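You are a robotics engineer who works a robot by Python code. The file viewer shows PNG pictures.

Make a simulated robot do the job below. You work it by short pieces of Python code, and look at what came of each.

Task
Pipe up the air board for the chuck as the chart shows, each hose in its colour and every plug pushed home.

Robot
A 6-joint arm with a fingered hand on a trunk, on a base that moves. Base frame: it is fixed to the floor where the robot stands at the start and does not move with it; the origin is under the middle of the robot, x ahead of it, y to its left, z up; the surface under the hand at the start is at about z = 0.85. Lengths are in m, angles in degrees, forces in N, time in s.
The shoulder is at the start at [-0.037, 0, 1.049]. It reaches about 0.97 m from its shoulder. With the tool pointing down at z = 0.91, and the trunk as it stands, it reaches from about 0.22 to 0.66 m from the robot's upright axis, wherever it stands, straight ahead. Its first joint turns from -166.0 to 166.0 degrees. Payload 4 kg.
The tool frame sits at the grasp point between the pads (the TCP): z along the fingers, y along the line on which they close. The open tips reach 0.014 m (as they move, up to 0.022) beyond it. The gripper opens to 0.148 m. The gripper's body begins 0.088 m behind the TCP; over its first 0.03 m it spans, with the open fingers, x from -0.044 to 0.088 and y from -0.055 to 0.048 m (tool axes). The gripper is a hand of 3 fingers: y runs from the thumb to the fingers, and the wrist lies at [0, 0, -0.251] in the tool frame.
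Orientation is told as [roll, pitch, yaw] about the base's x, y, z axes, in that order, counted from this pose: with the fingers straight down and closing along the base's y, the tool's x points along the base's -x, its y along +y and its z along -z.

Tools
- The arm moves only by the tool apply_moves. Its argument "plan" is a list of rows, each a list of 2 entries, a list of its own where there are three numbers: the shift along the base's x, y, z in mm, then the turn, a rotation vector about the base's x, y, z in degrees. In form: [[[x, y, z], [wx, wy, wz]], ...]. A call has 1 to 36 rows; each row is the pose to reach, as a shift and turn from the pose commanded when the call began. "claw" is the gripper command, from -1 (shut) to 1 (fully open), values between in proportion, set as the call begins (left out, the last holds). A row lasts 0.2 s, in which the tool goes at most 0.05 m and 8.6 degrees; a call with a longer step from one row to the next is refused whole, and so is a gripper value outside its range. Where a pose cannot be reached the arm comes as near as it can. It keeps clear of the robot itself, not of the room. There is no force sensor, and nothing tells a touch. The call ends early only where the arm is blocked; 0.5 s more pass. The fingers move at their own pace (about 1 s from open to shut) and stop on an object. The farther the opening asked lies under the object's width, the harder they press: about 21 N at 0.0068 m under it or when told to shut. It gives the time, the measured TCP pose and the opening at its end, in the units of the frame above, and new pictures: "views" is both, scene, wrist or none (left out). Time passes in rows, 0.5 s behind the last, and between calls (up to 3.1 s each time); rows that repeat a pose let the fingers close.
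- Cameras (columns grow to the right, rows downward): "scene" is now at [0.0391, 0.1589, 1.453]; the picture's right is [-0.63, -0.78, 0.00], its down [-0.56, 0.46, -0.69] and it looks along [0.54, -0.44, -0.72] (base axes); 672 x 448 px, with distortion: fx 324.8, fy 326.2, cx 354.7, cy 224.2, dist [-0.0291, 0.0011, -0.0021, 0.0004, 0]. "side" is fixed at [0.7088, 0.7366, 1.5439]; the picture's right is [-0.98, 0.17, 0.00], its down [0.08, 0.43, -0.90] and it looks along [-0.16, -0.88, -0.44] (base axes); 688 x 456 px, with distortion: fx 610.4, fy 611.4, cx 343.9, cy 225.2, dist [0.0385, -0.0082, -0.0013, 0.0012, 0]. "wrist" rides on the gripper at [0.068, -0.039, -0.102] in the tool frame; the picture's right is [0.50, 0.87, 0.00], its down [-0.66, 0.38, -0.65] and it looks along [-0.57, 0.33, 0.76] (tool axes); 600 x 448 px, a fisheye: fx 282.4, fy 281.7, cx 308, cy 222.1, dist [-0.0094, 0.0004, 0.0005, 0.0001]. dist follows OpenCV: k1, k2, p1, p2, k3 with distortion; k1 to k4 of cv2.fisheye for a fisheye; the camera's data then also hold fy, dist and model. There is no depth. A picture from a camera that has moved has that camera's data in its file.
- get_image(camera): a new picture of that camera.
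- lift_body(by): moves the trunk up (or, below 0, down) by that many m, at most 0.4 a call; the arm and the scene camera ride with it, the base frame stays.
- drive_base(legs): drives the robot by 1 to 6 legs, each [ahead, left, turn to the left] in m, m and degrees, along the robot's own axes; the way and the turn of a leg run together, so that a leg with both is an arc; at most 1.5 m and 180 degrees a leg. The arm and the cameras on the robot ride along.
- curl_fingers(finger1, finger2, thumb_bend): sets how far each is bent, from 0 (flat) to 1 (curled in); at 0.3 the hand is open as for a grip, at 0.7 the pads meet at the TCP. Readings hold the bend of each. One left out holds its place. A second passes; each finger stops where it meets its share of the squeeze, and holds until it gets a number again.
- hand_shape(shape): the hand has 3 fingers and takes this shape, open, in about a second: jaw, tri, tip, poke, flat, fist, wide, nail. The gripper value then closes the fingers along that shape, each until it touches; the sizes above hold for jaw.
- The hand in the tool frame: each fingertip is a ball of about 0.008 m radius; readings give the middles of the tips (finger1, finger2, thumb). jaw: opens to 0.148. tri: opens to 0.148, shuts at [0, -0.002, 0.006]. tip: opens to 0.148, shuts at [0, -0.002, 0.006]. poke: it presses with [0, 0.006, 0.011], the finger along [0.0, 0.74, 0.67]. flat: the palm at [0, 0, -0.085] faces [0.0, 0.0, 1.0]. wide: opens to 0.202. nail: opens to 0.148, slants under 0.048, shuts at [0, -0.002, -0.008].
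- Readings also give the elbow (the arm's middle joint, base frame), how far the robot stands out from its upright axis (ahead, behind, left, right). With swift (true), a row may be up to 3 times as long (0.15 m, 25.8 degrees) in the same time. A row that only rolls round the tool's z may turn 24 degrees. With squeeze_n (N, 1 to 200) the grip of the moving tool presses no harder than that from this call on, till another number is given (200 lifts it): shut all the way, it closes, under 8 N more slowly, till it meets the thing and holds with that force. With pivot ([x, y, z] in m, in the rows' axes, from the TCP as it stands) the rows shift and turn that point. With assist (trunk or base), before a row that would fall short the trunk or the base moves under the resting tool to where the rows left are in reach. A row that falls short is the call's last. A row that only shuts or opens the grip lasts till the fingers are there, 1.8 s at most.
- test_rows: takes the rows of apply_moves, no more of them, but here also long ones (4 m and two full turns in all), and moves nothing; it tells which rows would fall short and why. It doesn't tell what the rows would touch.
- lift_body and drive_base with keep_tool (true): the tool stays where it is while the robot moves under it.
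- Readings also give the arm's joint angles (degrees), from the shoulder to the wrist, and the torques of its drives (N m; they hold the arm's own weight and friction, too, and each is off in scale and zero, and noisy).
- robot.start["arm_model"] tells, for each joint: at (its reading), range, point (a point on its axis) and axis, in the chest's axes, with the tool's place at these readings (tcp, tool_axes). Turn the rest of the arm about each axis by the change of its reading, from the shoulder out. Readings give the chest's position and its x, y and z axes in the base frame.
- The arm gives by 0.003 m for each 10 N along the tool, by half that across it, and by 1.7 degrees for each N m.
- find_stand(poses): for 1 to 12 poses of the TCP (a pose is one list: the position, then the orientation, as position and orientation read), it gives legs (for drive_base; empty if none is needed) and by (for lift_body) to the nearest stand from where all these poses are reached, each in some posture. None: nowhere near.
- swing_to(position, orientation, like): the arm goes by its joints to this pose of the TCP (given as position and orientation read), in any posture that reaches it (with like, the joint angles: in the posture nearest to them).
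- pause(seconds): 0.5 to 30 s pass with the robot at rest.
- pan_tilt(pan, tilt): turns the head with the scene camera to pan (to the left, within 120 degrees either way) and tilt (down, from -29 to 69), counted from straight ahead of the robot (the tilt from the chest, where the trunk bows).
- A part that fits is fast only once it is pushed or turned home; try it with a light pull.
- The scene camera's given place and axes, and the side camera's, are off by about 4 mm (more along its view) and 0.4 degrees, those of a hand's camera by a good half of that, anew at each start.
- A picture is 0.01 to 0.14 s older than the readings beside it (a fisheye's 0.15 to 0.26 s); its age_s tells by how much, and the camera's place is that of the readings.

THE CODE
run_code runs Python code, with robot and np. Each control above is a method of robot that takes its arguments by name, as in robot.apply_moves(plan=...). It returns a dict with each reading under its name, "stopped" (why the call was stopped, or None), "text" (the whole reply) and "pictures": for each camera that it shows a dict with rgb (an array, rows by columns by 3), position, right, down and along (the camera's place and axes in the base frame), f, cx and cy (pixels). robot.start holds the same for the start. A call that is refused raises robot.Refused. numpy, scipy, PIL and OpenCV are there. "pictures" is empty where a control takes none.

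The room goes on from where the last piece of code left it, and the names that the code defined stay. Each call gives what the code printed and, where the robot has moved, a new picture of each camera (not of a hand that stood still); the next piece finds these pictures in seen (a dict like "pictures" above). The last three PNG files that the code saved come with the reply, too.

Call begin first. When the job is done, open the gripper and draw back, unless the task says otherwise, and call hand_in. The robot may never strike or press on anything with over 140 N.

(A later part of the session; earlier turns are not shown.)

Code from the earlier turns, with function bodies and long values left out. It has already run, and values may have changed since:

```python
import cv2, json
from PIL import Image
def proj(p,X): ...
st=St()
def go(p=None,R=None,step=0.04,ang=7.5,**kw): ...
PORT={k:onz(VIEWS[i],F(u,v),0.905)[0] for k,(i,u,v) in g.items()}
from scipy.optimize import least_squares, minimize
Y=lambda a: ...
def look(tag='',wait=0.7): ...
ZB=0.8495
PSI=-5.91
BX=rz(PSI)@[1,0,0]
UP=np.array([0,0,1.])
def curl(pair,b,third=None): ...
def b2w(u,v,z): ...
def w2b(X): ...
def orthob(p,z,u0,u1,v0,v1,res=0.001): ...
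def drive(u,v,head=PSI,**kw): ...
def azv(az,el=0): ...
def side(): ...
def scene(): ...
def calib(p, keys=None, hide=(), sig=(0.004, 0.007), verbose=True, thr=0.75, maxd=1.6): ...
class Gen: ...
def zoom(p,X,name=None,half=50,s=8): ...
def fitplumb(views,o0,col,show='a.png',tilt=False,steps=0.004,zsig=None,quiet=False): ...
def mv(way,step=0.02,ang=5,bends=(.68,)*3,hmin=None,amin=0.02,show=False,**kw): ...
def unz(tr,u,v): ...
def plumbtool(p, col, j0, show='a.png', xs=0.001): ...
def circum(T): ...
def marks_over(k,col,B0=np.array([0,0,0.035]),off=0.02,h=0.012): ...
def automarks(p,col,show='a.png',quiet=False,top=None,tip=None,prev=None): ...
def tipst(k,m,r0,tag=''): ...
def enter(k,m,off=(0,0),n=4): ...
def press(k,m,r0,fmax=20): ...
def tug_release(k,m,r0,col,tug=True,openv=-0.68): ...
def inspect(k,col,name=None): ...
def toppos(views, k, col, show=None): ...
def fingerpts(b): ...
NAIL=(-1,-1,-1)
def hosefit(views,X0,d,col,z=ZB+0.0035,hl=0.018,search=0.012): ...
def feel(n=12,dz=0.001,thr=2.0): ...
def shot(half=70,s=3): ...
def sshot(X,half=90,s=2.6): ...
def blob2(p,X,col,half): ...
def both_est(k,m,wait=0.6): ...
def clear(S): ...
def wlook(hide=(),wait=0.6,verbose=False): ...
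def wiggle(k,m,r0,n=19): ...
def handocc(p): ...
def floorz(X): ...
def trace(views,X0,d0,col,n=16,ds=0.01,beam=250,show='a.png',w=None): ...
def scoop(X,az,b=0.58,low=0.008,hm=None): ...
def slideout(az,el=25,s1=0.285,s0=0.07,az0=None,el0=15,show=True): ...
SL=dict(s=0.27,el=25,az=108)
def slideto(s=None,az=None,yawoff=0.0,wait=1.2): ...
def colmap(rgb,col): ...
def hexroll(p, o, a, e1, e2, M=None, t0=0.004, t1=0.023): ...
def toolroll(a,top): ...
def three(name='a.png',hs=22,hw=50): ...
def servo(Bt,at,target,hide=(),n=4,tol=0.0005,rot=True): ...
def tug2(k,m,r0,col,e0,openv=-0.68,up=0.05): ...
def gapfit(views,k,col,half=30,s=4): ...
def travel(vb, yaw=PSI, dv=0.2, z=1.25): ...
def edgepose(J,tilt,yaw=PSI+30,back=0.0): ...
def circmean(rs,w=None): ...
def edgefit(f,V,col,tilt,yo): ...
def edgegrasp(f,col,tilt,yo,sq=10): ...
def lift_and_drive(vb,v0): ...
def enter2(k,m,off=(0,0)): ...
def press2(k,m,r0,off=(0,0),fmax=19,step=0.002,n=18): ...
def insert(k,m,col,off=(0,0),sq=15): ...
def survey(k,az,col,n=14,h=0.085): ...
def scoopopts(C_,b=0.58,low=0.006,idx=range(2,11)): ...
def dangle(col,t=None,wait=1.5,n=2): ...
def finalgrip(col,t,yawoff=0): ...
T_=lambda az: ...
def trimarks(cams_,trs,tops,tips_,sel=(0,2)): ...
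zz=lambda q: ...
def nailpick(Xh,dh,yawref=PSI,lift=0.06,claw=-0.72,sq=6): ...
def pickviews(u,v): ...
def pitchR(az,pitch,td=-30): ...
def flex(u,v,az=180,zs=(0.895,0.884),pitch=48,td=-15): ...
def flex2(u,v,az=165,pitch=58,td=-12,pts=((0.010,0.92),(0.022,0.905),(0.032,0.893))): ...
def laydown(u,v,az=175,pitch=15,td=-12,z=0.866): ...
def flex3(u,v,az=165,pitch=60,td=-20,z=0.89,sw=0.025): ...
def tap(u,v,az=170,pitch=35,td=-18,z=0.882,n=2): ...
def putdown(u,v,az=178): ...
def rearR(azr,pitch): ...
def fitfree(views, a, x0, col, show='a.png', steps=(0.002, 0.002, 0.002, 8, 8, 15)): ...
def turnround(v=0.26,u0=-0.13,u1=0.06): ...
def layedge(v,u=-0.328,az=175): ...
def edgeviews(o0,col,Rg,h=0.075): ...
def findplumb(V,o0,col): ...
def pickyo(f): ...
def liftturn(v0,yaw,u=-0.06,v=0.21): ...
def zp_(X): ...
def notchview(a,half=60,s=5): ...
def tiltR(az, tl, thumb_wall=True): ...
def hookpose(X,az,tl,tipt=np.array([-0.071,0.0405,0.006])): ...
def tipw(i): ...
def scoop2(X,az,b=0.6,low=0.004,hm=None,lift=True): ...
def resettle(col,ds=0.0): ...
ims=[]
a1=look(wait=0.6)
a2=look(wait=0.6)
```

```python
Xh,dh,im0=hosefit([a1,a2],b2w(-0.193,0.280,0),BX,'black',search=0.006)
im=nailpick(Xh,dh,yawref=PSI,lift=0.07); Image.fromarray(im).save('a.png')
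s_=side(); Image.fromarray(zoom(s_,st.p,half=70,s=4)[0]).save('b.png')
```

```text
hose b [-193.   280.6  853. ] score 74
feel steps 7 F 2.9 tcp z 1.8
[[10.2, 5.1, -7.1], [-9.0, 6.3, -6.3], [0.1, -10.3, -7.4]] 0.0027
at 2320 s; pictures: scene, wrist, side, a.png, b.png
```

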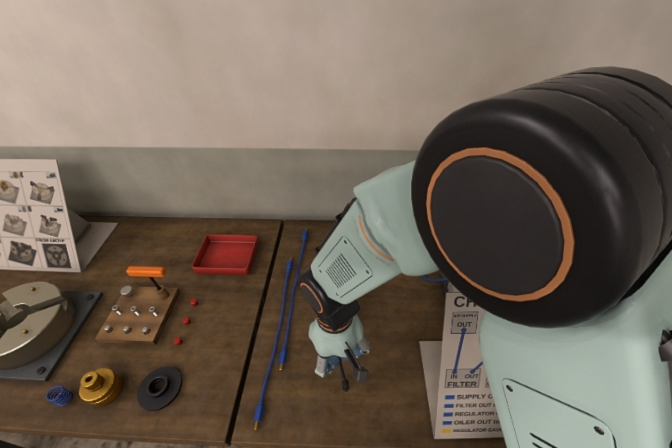

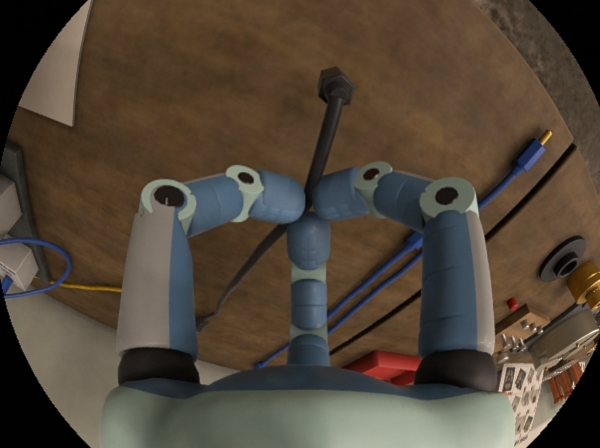

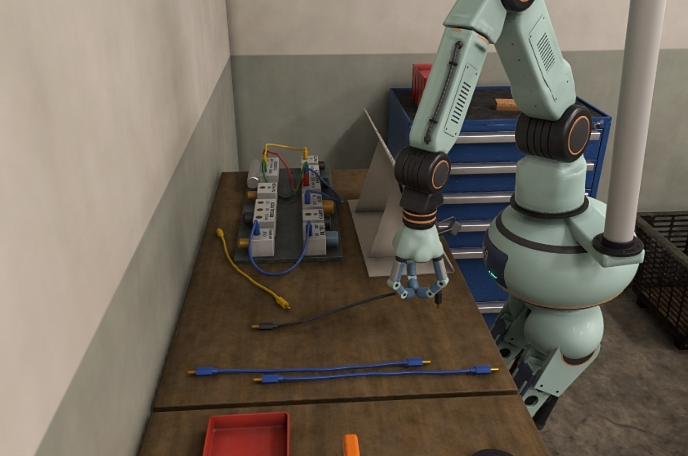

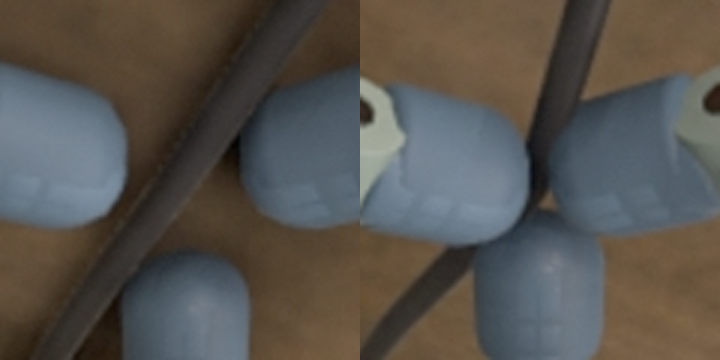

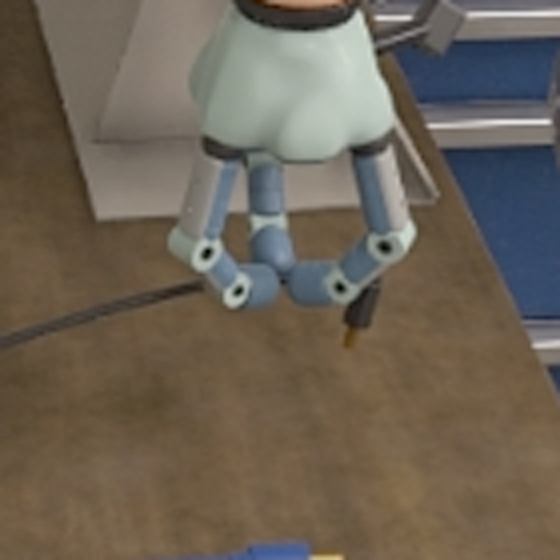

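```python
drive(-0.505,-0.03,keep_tool=True)
layedge(0.31)
o0=b2w(-0.378,0.31,0.806)
V=edgeviews(o0,'black',Y(PSI+30)); f=findplumb(V,o0,'black')
```

```text
base [-0.5027 -0.0285] -4.3 tcp [-0.194   0.2829  0.9194] [-42.5, 29.1, 0.0, 115.1, -7.3, 31.6, -39.9]
end [-59.  32.   0. 126. -15.  19. -11.] e 0.0000 marg [105.  86.  20. 149.  84. 137.] min|J6| 19 jump 5 arm {} hand {'bench': 20}
plumb o b [-376.9  314.9  803.6] roll 25 tilt [] score 216
at 2344 s; pictures: scene, wrist, side, a.png
```

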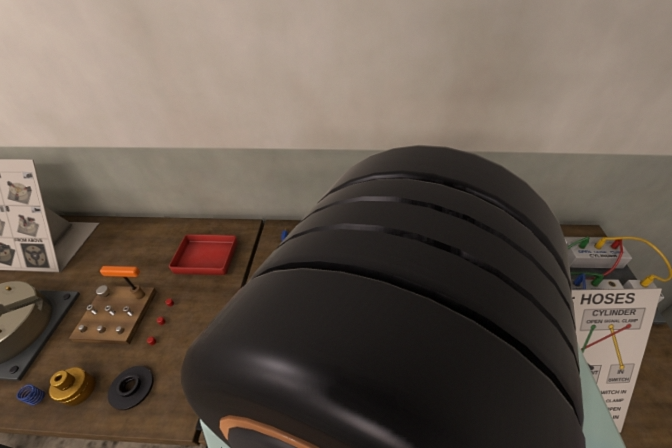

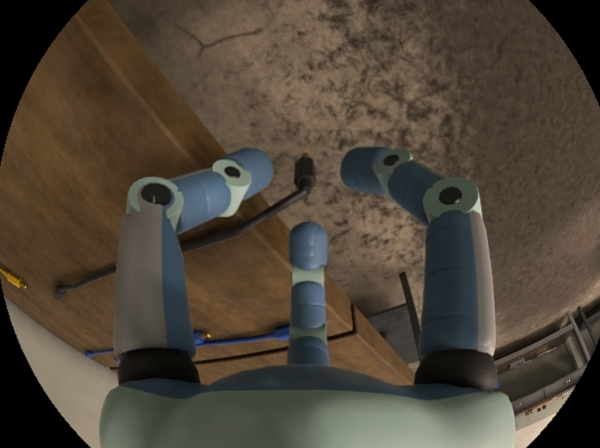

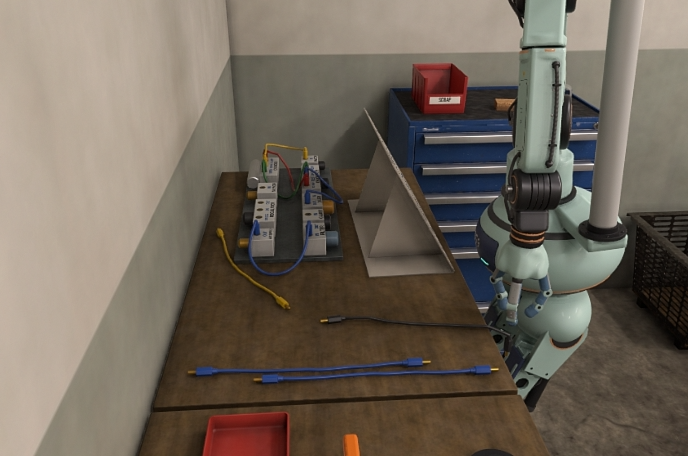

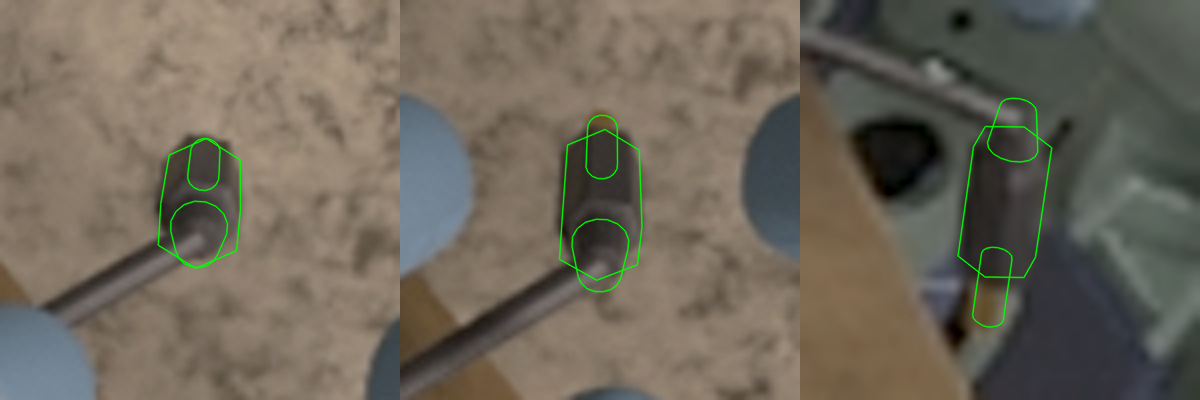

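```python
p=V[1]; im,tr=zoom(p,f['o']+[0,0,0.017],half=50,s=4); u0,v0=int(tr[0]),int(tr[1]); crop=p['rgb'][v0:v0+100,u0:u0+100]
for (x,y) in ((50,42),(45,45),(56,45),(50,56),(50,64),(30,80),(20,20),(80,20),(5,45),(5,90)): print((x,y),crop[y-1:y+2,x-1:x+2].reshape(-1,3).mean(0).round())
L=colmap(p['rgb'],'black'); L2=colmap(V[2]['rgb'],'black')
Image.fromarray(np.hstack([((L+1)*127).astype(np.uint8),((L2[:448]+1)*127).astype(np.uint8)])).save('a.png')
```

```text
(50, 42) [28. 25. 23.]
(45, 45) [23. 20. 16.]
(56, 45) [30. 26. 24.]
(50, 56) [23. 21. 19.]
(50, 64) [80. 72. 68.]
(30, 80) [77. 64. 54.]
(20, 20) [102.  86.  70.]
(80, 20) [93. 79. 63.]
(5, 45) [ 82. 100. 119.]
(5, 90) [46. 42. 40.]
at 2344 s; pictures: a.png
```

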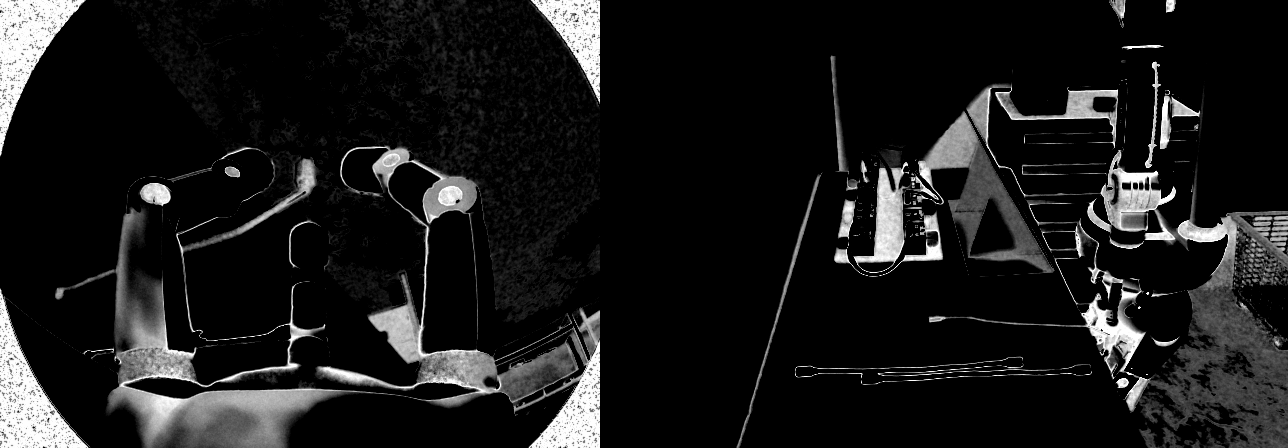

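```python
_colmap0=colmap
def colmap(rgb,col):
    if col!='black': return _colmap0(rgb,col)
    f=cv2.GaussianBlur(rgb.astype(np.float32),(0,0),0.5); R_,G_,B_=f[...,0],f[...,1],f[...,2]; s=f.sum(2)+25; w=(R_-B_)/s
    L=np.maximum(np.minimum((175-s)/45,(0.135-w)/0.03),np.minimum((0.085-w)/0.03,(270-s)/40))
    return np.clip(np.minimum(np.minimum(L,(w+0.015)/0.03),((R_-G_)/s+0.012)/0.02),-1,1)
f=fitplumb(V,f['o'],'black',steps=0.003)
f=edgefit(f,V,'black',8,30); print(pickyo(f))
```

```text
plumb o b [-376.6  314.5  802.5] roll 45 tilt [] score 1243
plumb o b [-376.2  314.3  802.3] roll 45 tilt [] score 2217
rolls [(42, 0.6427043236460102), (48, 0.45826645468621585), (44, 0.5693369616335586)]
flat az 45 -> yaw offset 15
tilt 10 yo 15 clear 4
(10, np.float64(14.992525795295279))
at 2348 s; pictures: scene, wrist, side, a.png
```

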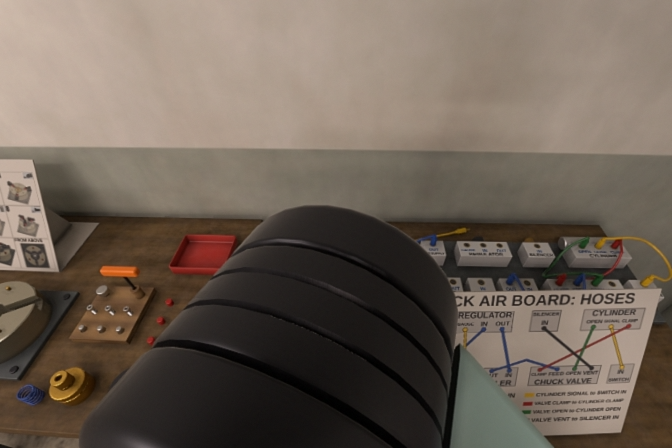

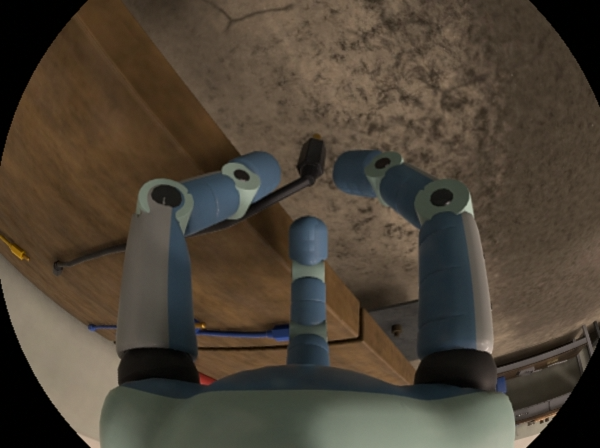

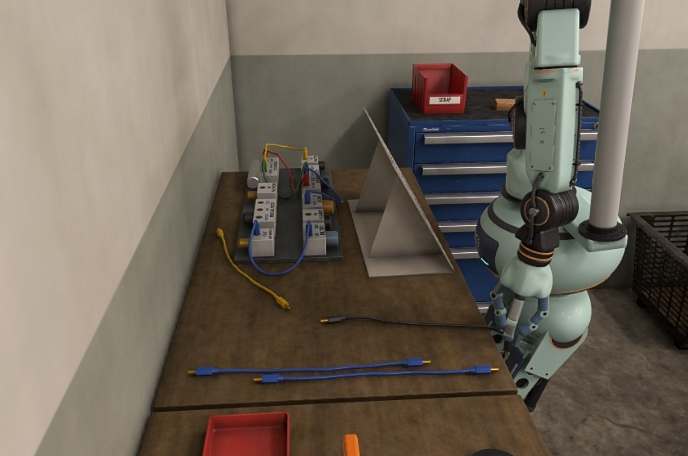

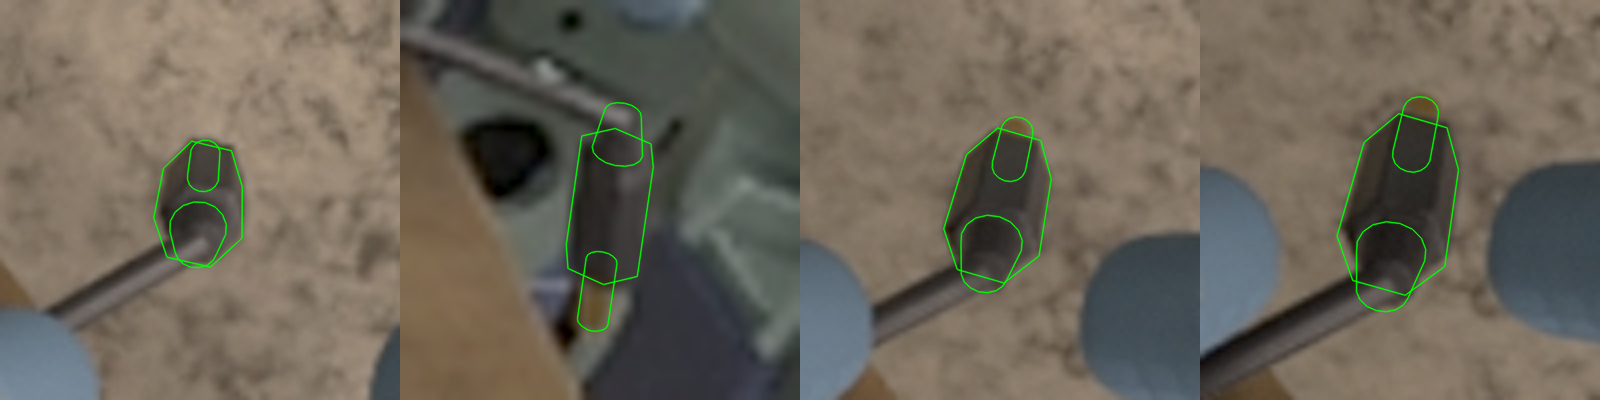

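```python
tl,yo=pickyo(f)
mv([edgepose(f['o']+[0,0,.0335],tl,PSI+yo,.035)],bends=(.62,)*3,step=0.012,ang=5)
m=edgegrasp(f,'black',tl,yo)
```

```text
tilt 10 yo 15 clear 4
end [-71.  40.   0. 131. -75.  16.  41.] e 0.0000 marg [ 93.  78.  16.  89.  99. 131.] min|J6| 16 jump 0 arm {} hand {'bench': 6}
[[10.5, 6.2, 5.7], [-11.0, 5.6, 5.8], [0.0, -12.0, 6.7]] 0.0076
[[10.5, 6.2, 5.7], [-9.8, 6.2, 6.5], [0.0, -12.0, 6.7]] 0.008
top [  1.8  -0.1 -14.9] tip [-1.1  1.2 35. ] tilt x,y [-3.3  1.5] res [-0.   0.5  0.9  0. ]
   px [308.  222.8] [307.4 168.6] scores 0.95 0.57
at 2359 s; pictures: scene, wrist, side, a.png
```

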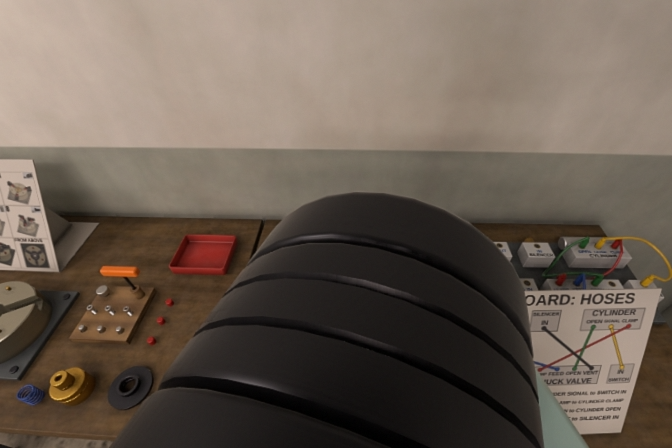

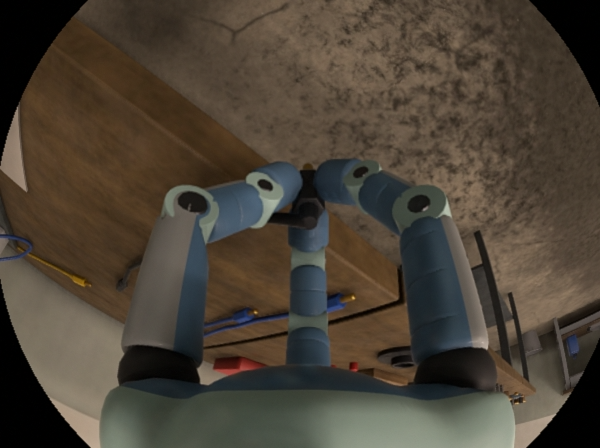

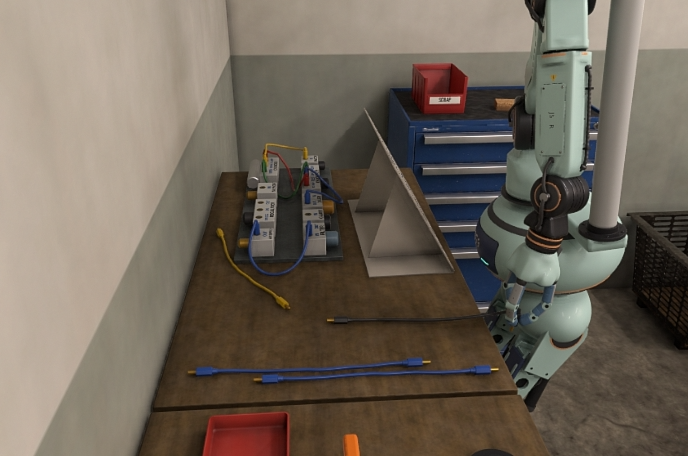

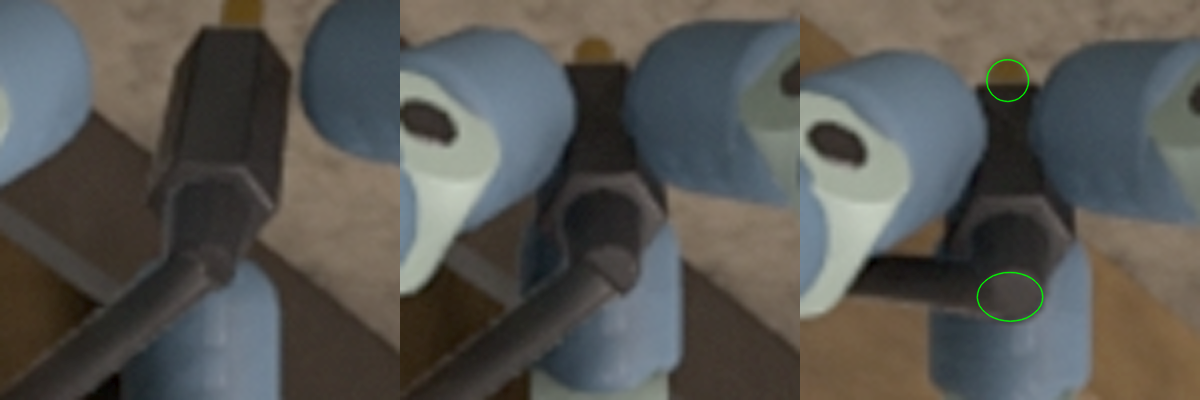

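```python
mv([(b2w(-0.30,0.31,0.98),Y(PSI+20)),(b2w(-0.22,0.31,1.09),Y(PSI+15))],step=0.02,ang=5,show=True); a=look(wait=0.7); ims=[side()['rgb'][150:380,270:500]]
mv([(b2w(-0.15,0.31,1.15),Y(PSI+15))],step=0.02); a=look(wait=0.7); ims.append(side()['rgb'][150:380,270:500])
Image.fromarray(cv2.resize(np.hstack(ims),None,fx=2.5,fy=2.5,interpolation=cv2.INTER_CUBIC)).save('a.png')
```

```text
end [-49.  13.   0. 107.  -5.  57. -52.] e 0.0000 marg [ 95.  91.  15. 125.  58. 120.] min|J6| 21 jump 15 arm {} hand {}
at 2365 s; pictures: scene, wrist, side, a.png
```

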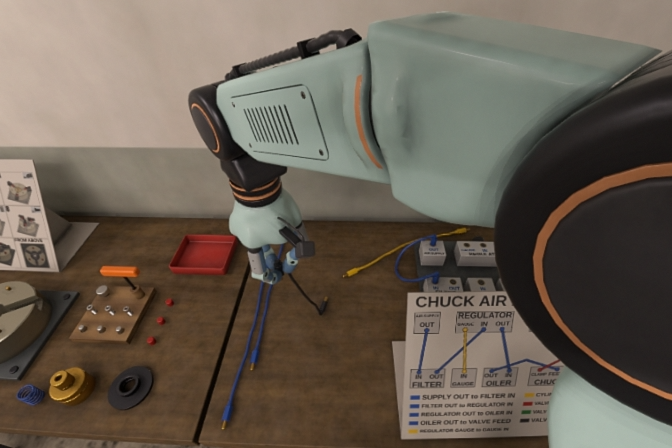

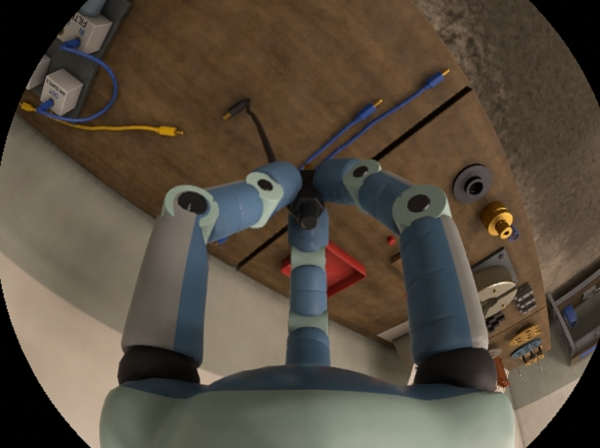

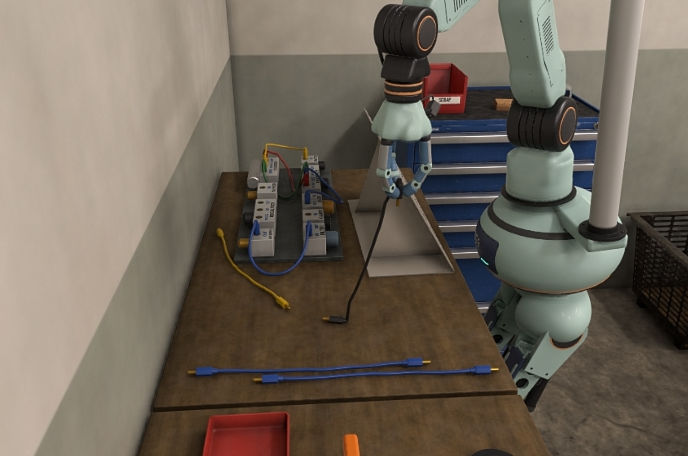

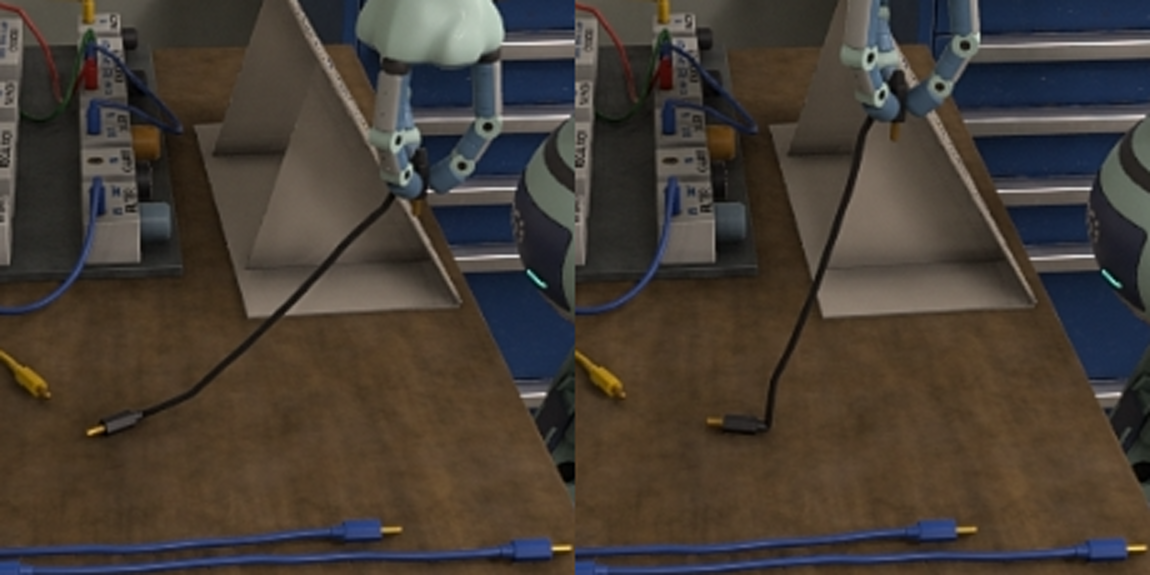

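```python
def tobackrow(k,col,vb,yaw=-216,B0=np.array([0,0.001,0.034]),tail=(0.075,0.245),first=True):
    b=w2b(np.r_[st.r['robot x, y, heading'][:2],0]); pv=w2b(PORT[k])[1]; Rc=Y(yaw); vt=pv+tail[1]
    mv([(b2w(-0.08,0.24,1.27),Y(PSI)),(b2w(-0.07,b[1]+0.25,1.32),Y(PSI))],step=0.02,ang=5); drive(-0.505,vb)
    mv([(b2w(-0.04,(vb+0.25+vt)/2,1.32),Y(yaw/3)),(b2w(0.0,vt,1.32),Y(yaw*2/3)),(b2w(0.035,vt,1.312),Rc)],step=0.02,ang=6,show=True); robot.pause(seconds=1.0)
    mv([(b2w(tail[0]-0.007,vt,1.275),Rc),(b2w(tail[0],vt,1.225),Rc)],step=0.01,show=True); robot.pause(seconds=0.8); i0=side()['rgb']
    mv([(b2w(0.09,vt-0.05,1.17),Rc),(b2w(0.11,pv+0.10,1.09),Rc),(b2w(0.122,pv+0.033,1.02),Rc),(b2w(0.115,pv,0.985),Rc)],step=0.012,show=True)
    m=marks_over(k,col,B0=B0); Image.fromarray(m['im']).save('b.png'); return m
m=tobackrow('SIL','black',-0.22)
cams_,trs=three()
```

```text
base [-0.5068 -0.226 ] -4.6 tcp [-0.072   0.0259  1.3208] [-30.0, 17.6, 0.0, 59.1, -2.8, 98.5, -59.3]
end [-17.  34.   0.  31.  -2. 109. 138.] e 0.0000 marg [134.  84.  29. 161.   6.  34.] min|J6| 98 jump 6 arm {} hand {}
end [-16.  37.   0.  41.  -2.  96. 137.] e 0.0000 marg [147.  76.  22. 162.   7.  34.] min|J6| 96 jump 10 arm {} hand {}
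end [  8.  45.   0.  66.   1.  63. 114.] e 0.0000 marg [150.  73.  44. 163.  23.  36.] min|J6| 63 jump 4 arm {} hand {'wall': 38}
top [  1.8  -0.8 -15.7] tip [-0.7  1.6 34.2] tilt x,y [-2.9  2.7] res [ 0.   0.3  0.5 -0. ]
   px [306.7 223.4] [308.4 169. ] scores 1.04 0.58
at 2393 s; pictures: scene, wrist, side, b.png, a.png
```

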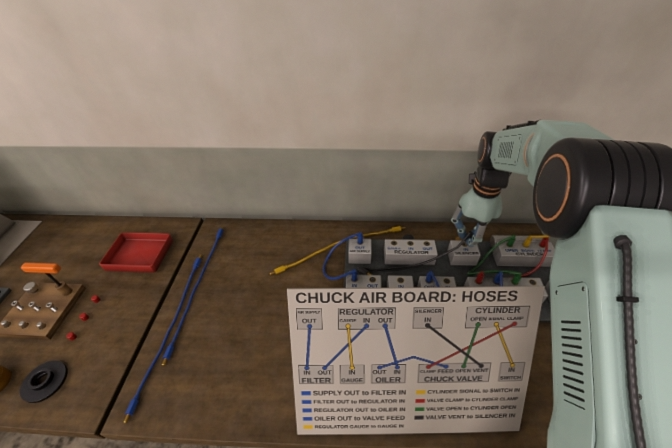

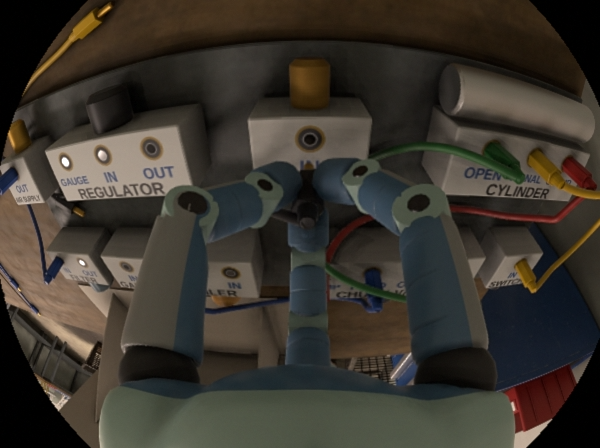

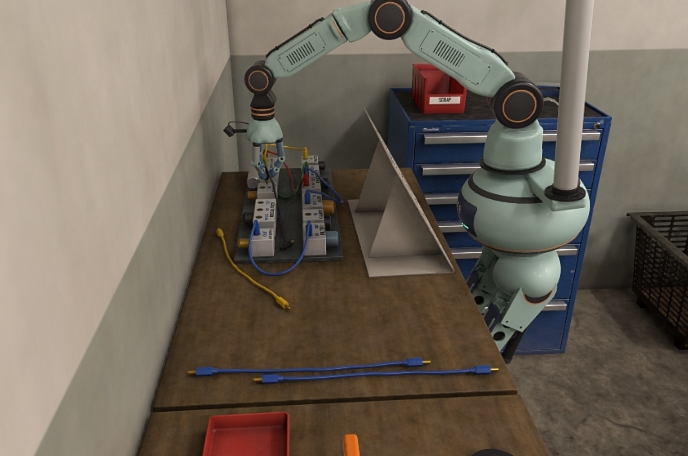

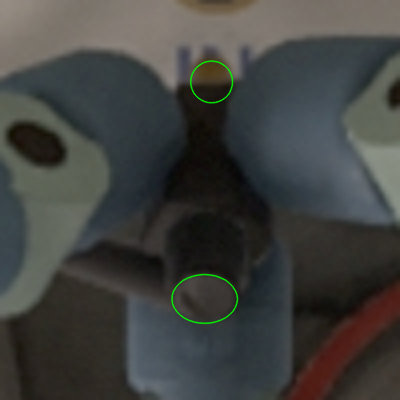

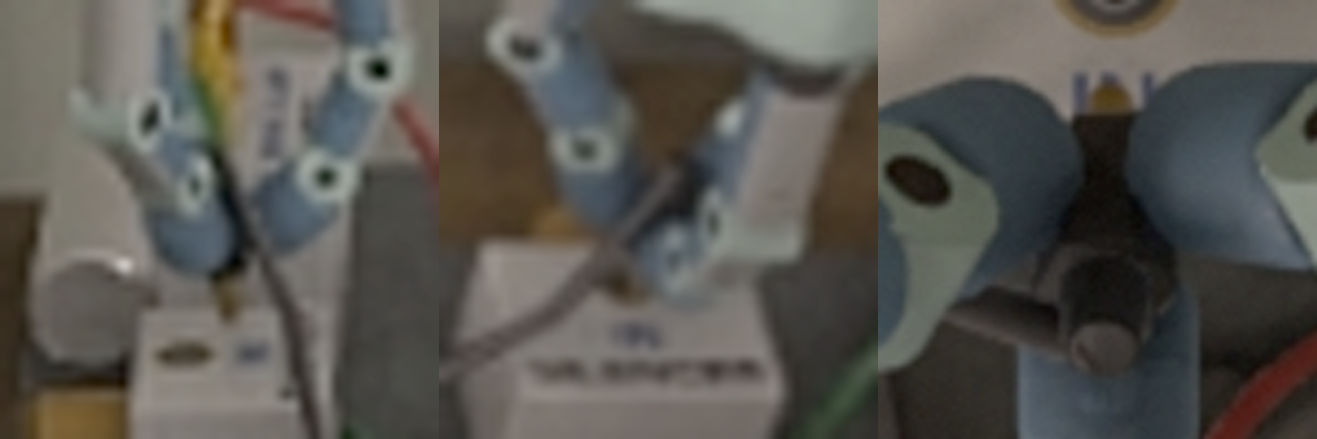

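```python
ok=insert('SIL',m,'black')
```

```text
servo [[-12.8, 0.4, 12.3], [1.2, -0.2, 4.6], [0.2, -0.4, 4.7]] tilt [-0.1 -0.1]
enter [([0.0, 0.2, -1.0], 1.1), ([0.7, 0.1, -1.4], 1.3), ([0.5, 0.1, -2.5], 2.8), ([0.3, 0.1, -3.3], 3.6)]
press [(-5.9, 3.4), (-7.0, 5.0), (-8.0, 6.4), (-8.8, 8.8), (-9.6, 10.9), (-10.8, 13.4), (-14.1, 10.5), (-14.8, 14.8), (-15.0, 18.1), (-15.5, 21.6)] xy [ 0.8 -0. ] open 0.0096
tug [(-14.8, 9.0), (-14.6, 6.2), (-14.3, 3.5), (-14.2, -0.5), (-13.7, -2.8), (-13.4, -3.7), (-15.0, 16.5)] HELD
SIL done
at 2424 s; pictures: scene, wrist, side, a.png
```

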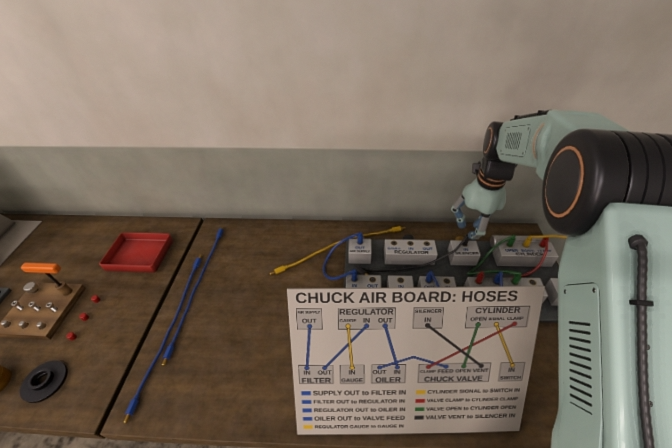

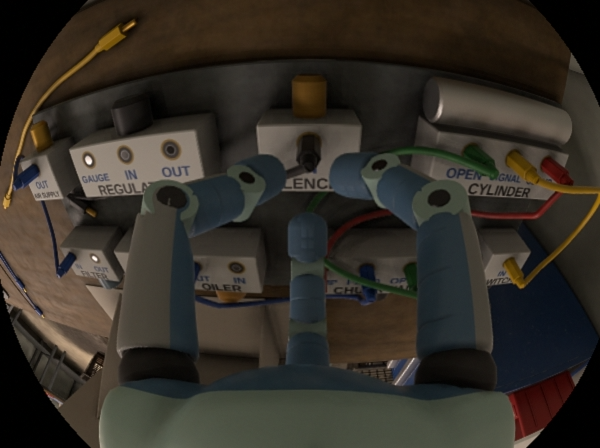

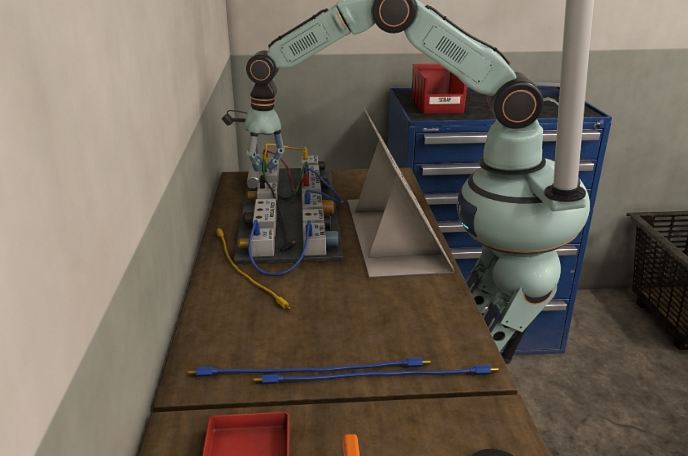

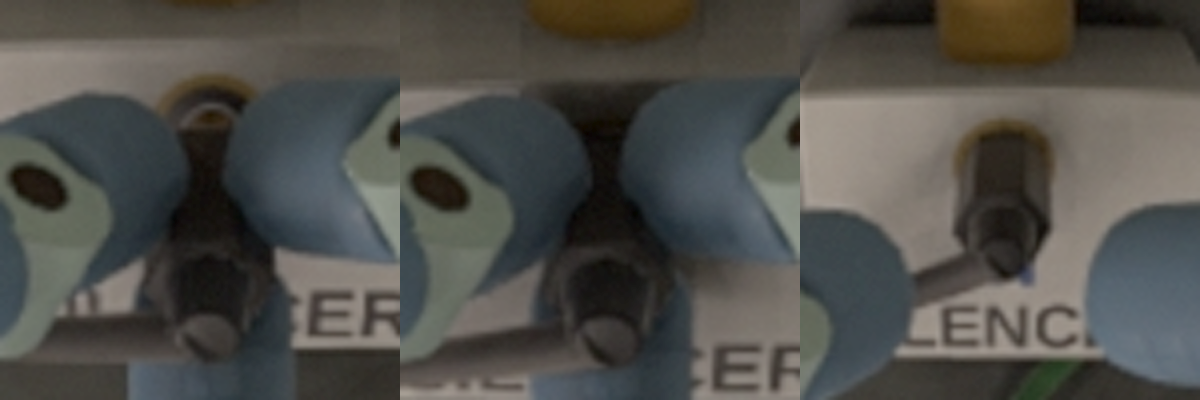

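```python
go(st.p+[0,0,0.02],quiet=True)
def survey2(k,az,h=0.085):
    curl('A',0.5,0.0); Rs=T_(az); d=azv(az+PSI); lat=np.cross(UP,d); Vs=[]
    for P_ in (PORT[k]+0.045*d+[0,0,h],PORT[k]+0.06*d+[0,0,h-0.005]+0.04*lat):
        mv([(P_,Rs)],bends=(.5,.5,.3),step=0.025,ang=7); v=wlook(); v['bend']=st.r['bend']; Vs.append(v)
    return Vs+[side(),calib(scene(),sig=(0.005,0.01),thr=0.6,verbose=False)]
Vs=survey2('SIL',115)
Xc=PORT['SIL']+0.05*azv(115+PSI); ZI=[]; TR=[]
for p in Vs:
    hf=100 if p['model']=='fisheye' else 35
    im,tr=zoom(p,Xc,half=hf,s=300/hf); ZI.append((255*(im[:599,:599]/255.)**0.7).astype(np.uint8)); TR.append(tr)
Image.fromarray(np.vstack([np.hstack(ZI[:2]),np.hstack(ZI[2:])])).save('a.png')
```

```text
at 2430 s; pictures: scene, wrist, side, a.png
```

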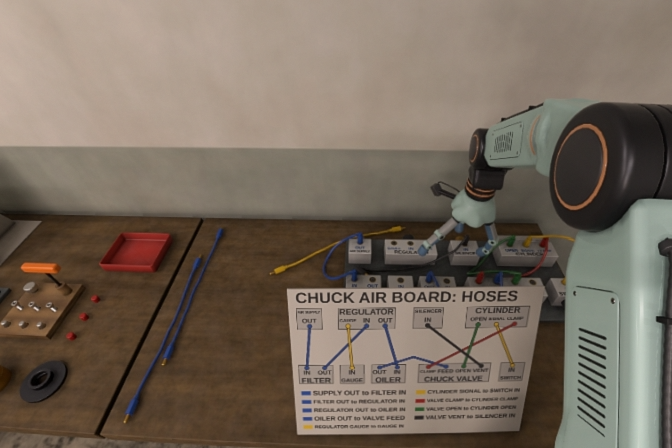

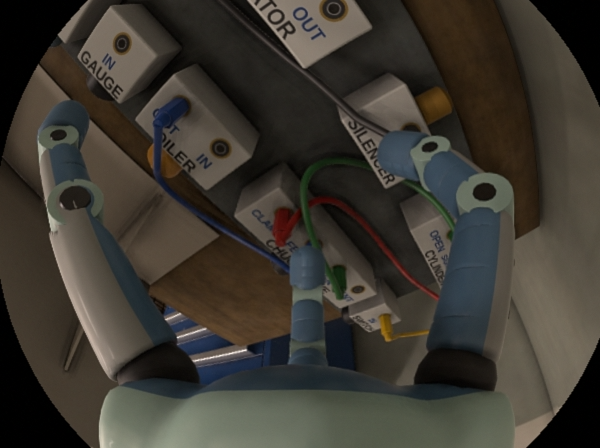

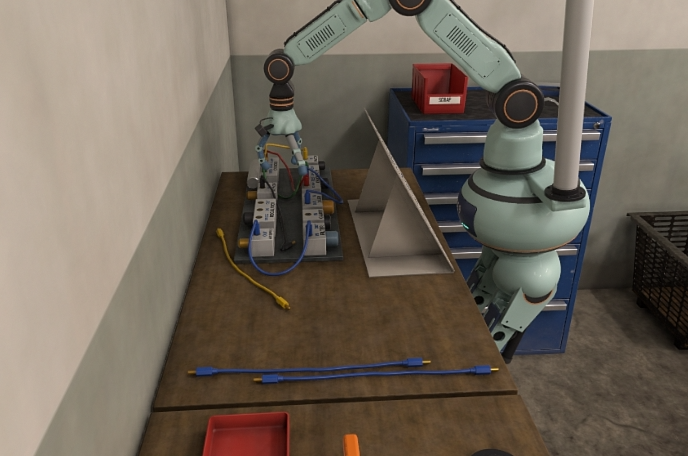

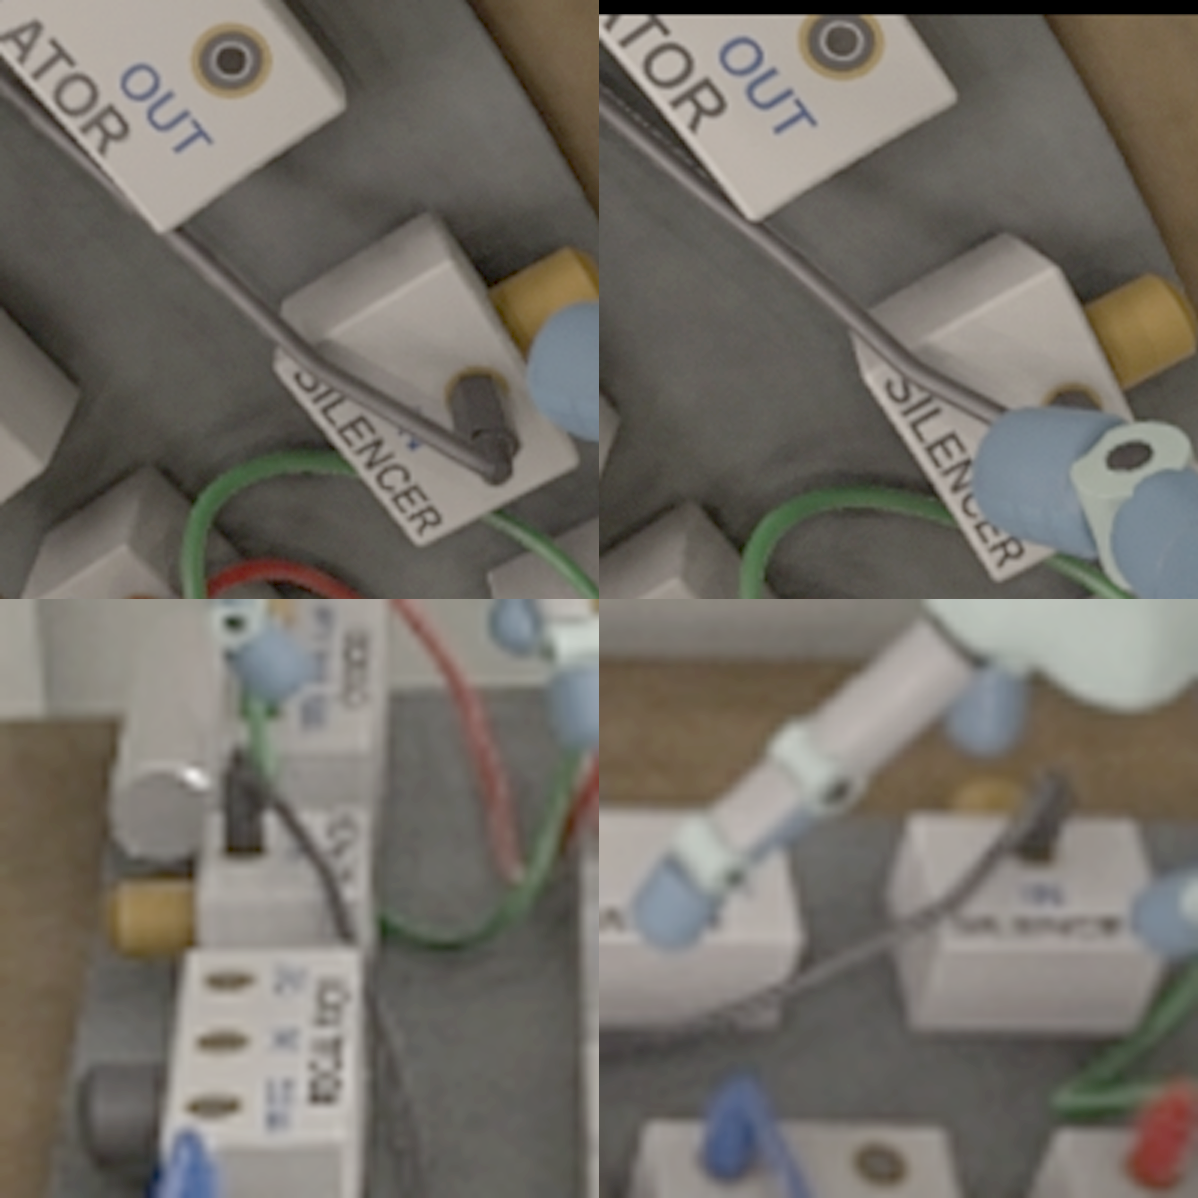

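```python
def polytri(Vs,TR,PL,vs,u0,z0):
    PL=[None if pl is None else np.array([unz(tr,*q) for q in pl]).reshape(-1,2) for tr,pl in zip(TR,PL)]
    def sd(q,P):
        A,B=P[:-1],P[1:]; d=B-A; t=np.clip(((q-A)*d).sum(1)/(d*d).sum(1),-0.3,1.3); t[1:]=np.maximum(t[1:],0); t[:-1]=np.minimum(t[:-1],1); e=q-(A+t[:,None]*d); i=np.linalg.norm(e,axis=1).argmin(); return (d[i,0]*e[i,1]-d[i,1]*e[i,0])/np.linalg.norm(d[i])
    out=[]; x=[u0,z0]
    for v in vs:
        r=least_squares(lambda x:[sd(proj(p,b2w(x[0],v,x[1]))[0],P) for p,P in zip(Vs,PL) if P is not None],x); x=r.x; out.append(b2w(x[0],v,x[1])); print((np.array([x[0],v,x[1]])*1000).round(1),r.fun.round(1))
    return np.array(out)
PL=[[(497,470),(420,422),(325,362),(250,298),(175,235),(100,172),(20,105)],[(401,415),(311,365),(251,310),(151,232),(51,143)],[(238,163),(275,200),(322,270),(350,345),(375,420)],[(451,183),(401,251),(346,306),(271,346),(191,386),(101,426)]]
C_=polytri(Vs,TR,PL,np.arange(-0.285,-0.195,0.008),0.115,0.935)
scoopopts(C_,b=0.6,low=0.003,idx=range(1,len(C_)-1))
```

```text
[ 113.4 -285.   931.9] [-0.   0.1 -0.2 -0.2]
[ 106.4 -277.   923.3] [-0.2  0.1  0.4 -0.1]
[ 100.1 -269.   915.9] [-0.4  0.3  0.4 -0.2]
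[  94.2 -261.   908.7] [-0.6  0.5  0.3 -0.4]
[  91.2 -253.   904.3] [-0.4  0.4  0.2 -0.5]
[  88.8 -245.   901.2] [-0.2  0.2  0.2 -0.2]
[  85.9 -237.   897.4] [-0.3  0.3  0.  -0.3]
[  83.1 -229.   893.8] [-0.3  0.4 -0.2 -0.4]
[  80.4 -221.   890.2] [-0.3  0.5 -0.4 -0.4]
[  78.1 -213.   887.1] [-0.2  0.3 -0.5 -0.3]
[  76.1 -205.   884.7] [ 0.1  0.1 -0.5 -0. ]
[  74.2 -197.   882.4] [ 0.3 -0.2 -0.5  0.2]
1 [ 106. -277.  923.] az 130 {'blocks': -3, 'plugs': 7}
2 [ 100. -269.  916.] az 127 {'blocks': -10, 'plugs': 15}
3 [  94. -261.  909.] az 119 {'blocks': -12, 'plugs': 20}
4 [  91. -253.  904.] az 109 {'blocks': -6, 'plugs': 21}
5 [  89. -245.  901.] az 108 {'blocks': 0, 'plugs': 28}
6 [  86. -237.  897.] az 109 {'blocks': 7, 'bench': 27}
7 [  83. -229.  894.] az 109 {'blocks': 3, 'bench': 23}
8 [  80. -221.  890.] az 107 {'blocks': -5, 'bench': 20}
9 [  78. -213.  887.] az 105 {'blocks': -11, 'bench': 17}
10 [  76. -205.  885.] az 104 {'blocks': -18, 'bench': 14}
at 2430 s; pictures: none, as the robot has not moved
```

```python
ok=scoop2(b2w(0.0855,-0.2358,0.8968),109,low=0.004)
```

```text
end [ 2. 48.  0. 79.  0. 48. 71.] e 0.0000 marg [162.  70.  68. 164.  64. 101.] min|J6| 48 jump 3 arm {} hand {'blocks': 7, 'bench': 27, 'plugs': 36}
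[0.7, 0.7, 0.0] [[6.9, 4.4, 5.3], [-7.2, 3.8, 5.3], [0.0, -112.0, -15.6]]
closed
at 2439 s; pictures: scene, wrist, side, a.png
```

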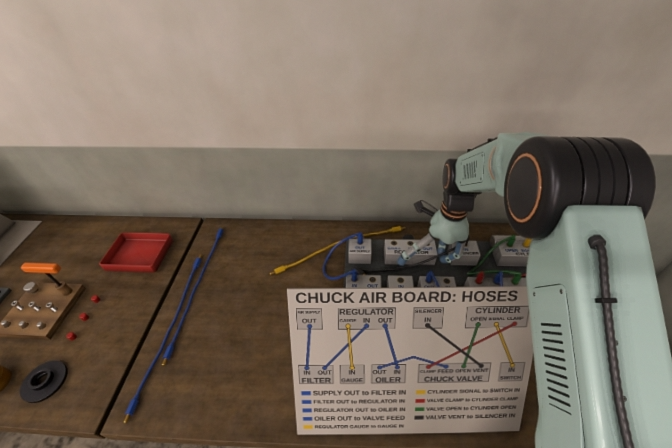

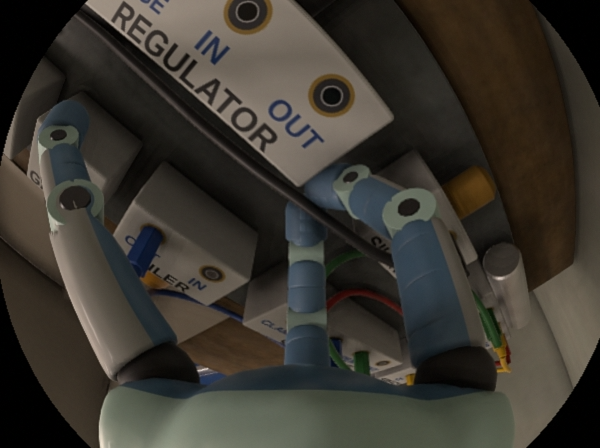

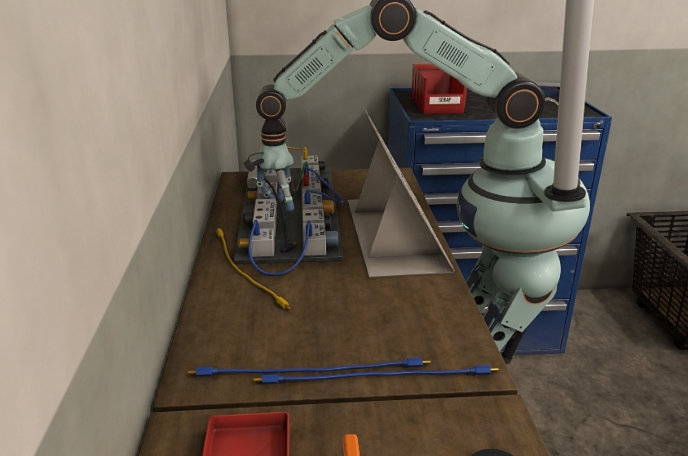

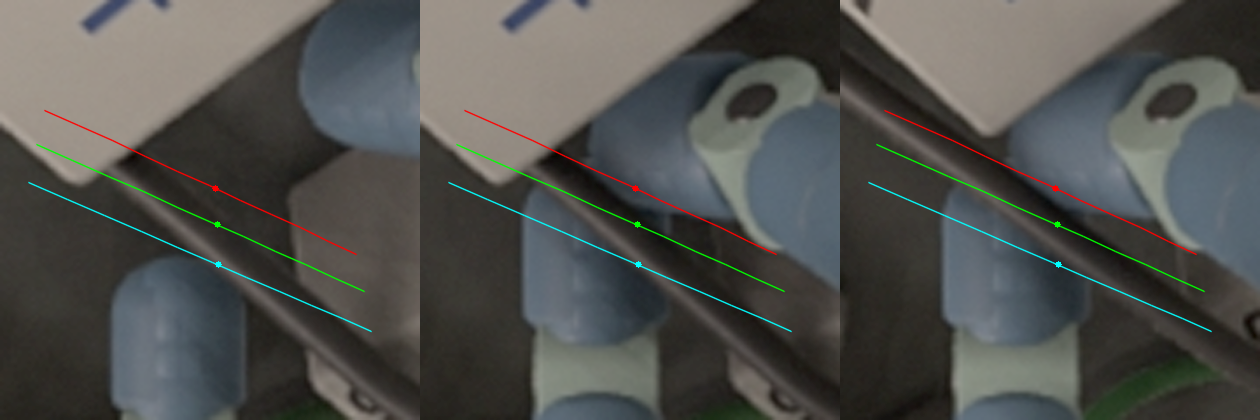

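```python
J1=PORT['SIL']+[0,0,0.0345]
go(st.p+[0,0,0.035],step=0.008,quiet=True)
slideout(105,28,0.278,s0=0.08,az0=112); SL.update(s=0.278,el=28,az=105)
slideto(0.286,wait=0.5)
t,ro=dangle('black',[0,-0.028,-0.016])
```

```text
end [-16.  34.   0.  73.  -2.  67.  93.] e 0.0000 marg [148.  75.  68. 162.  48.  79.] min|J6| 55 jump 3 arm {} hand {'blocks': 37}
top in tool [  0.9 -30.7 -13.7] roll 57 score 1324
  flats at 8 q 0.42
top in tool [  0.5 -31.2 -12.3] roll 48 score 1330
  flats at 12 q 0.38
at 2452 s; pictures: scene, wrist, side, a.png
```

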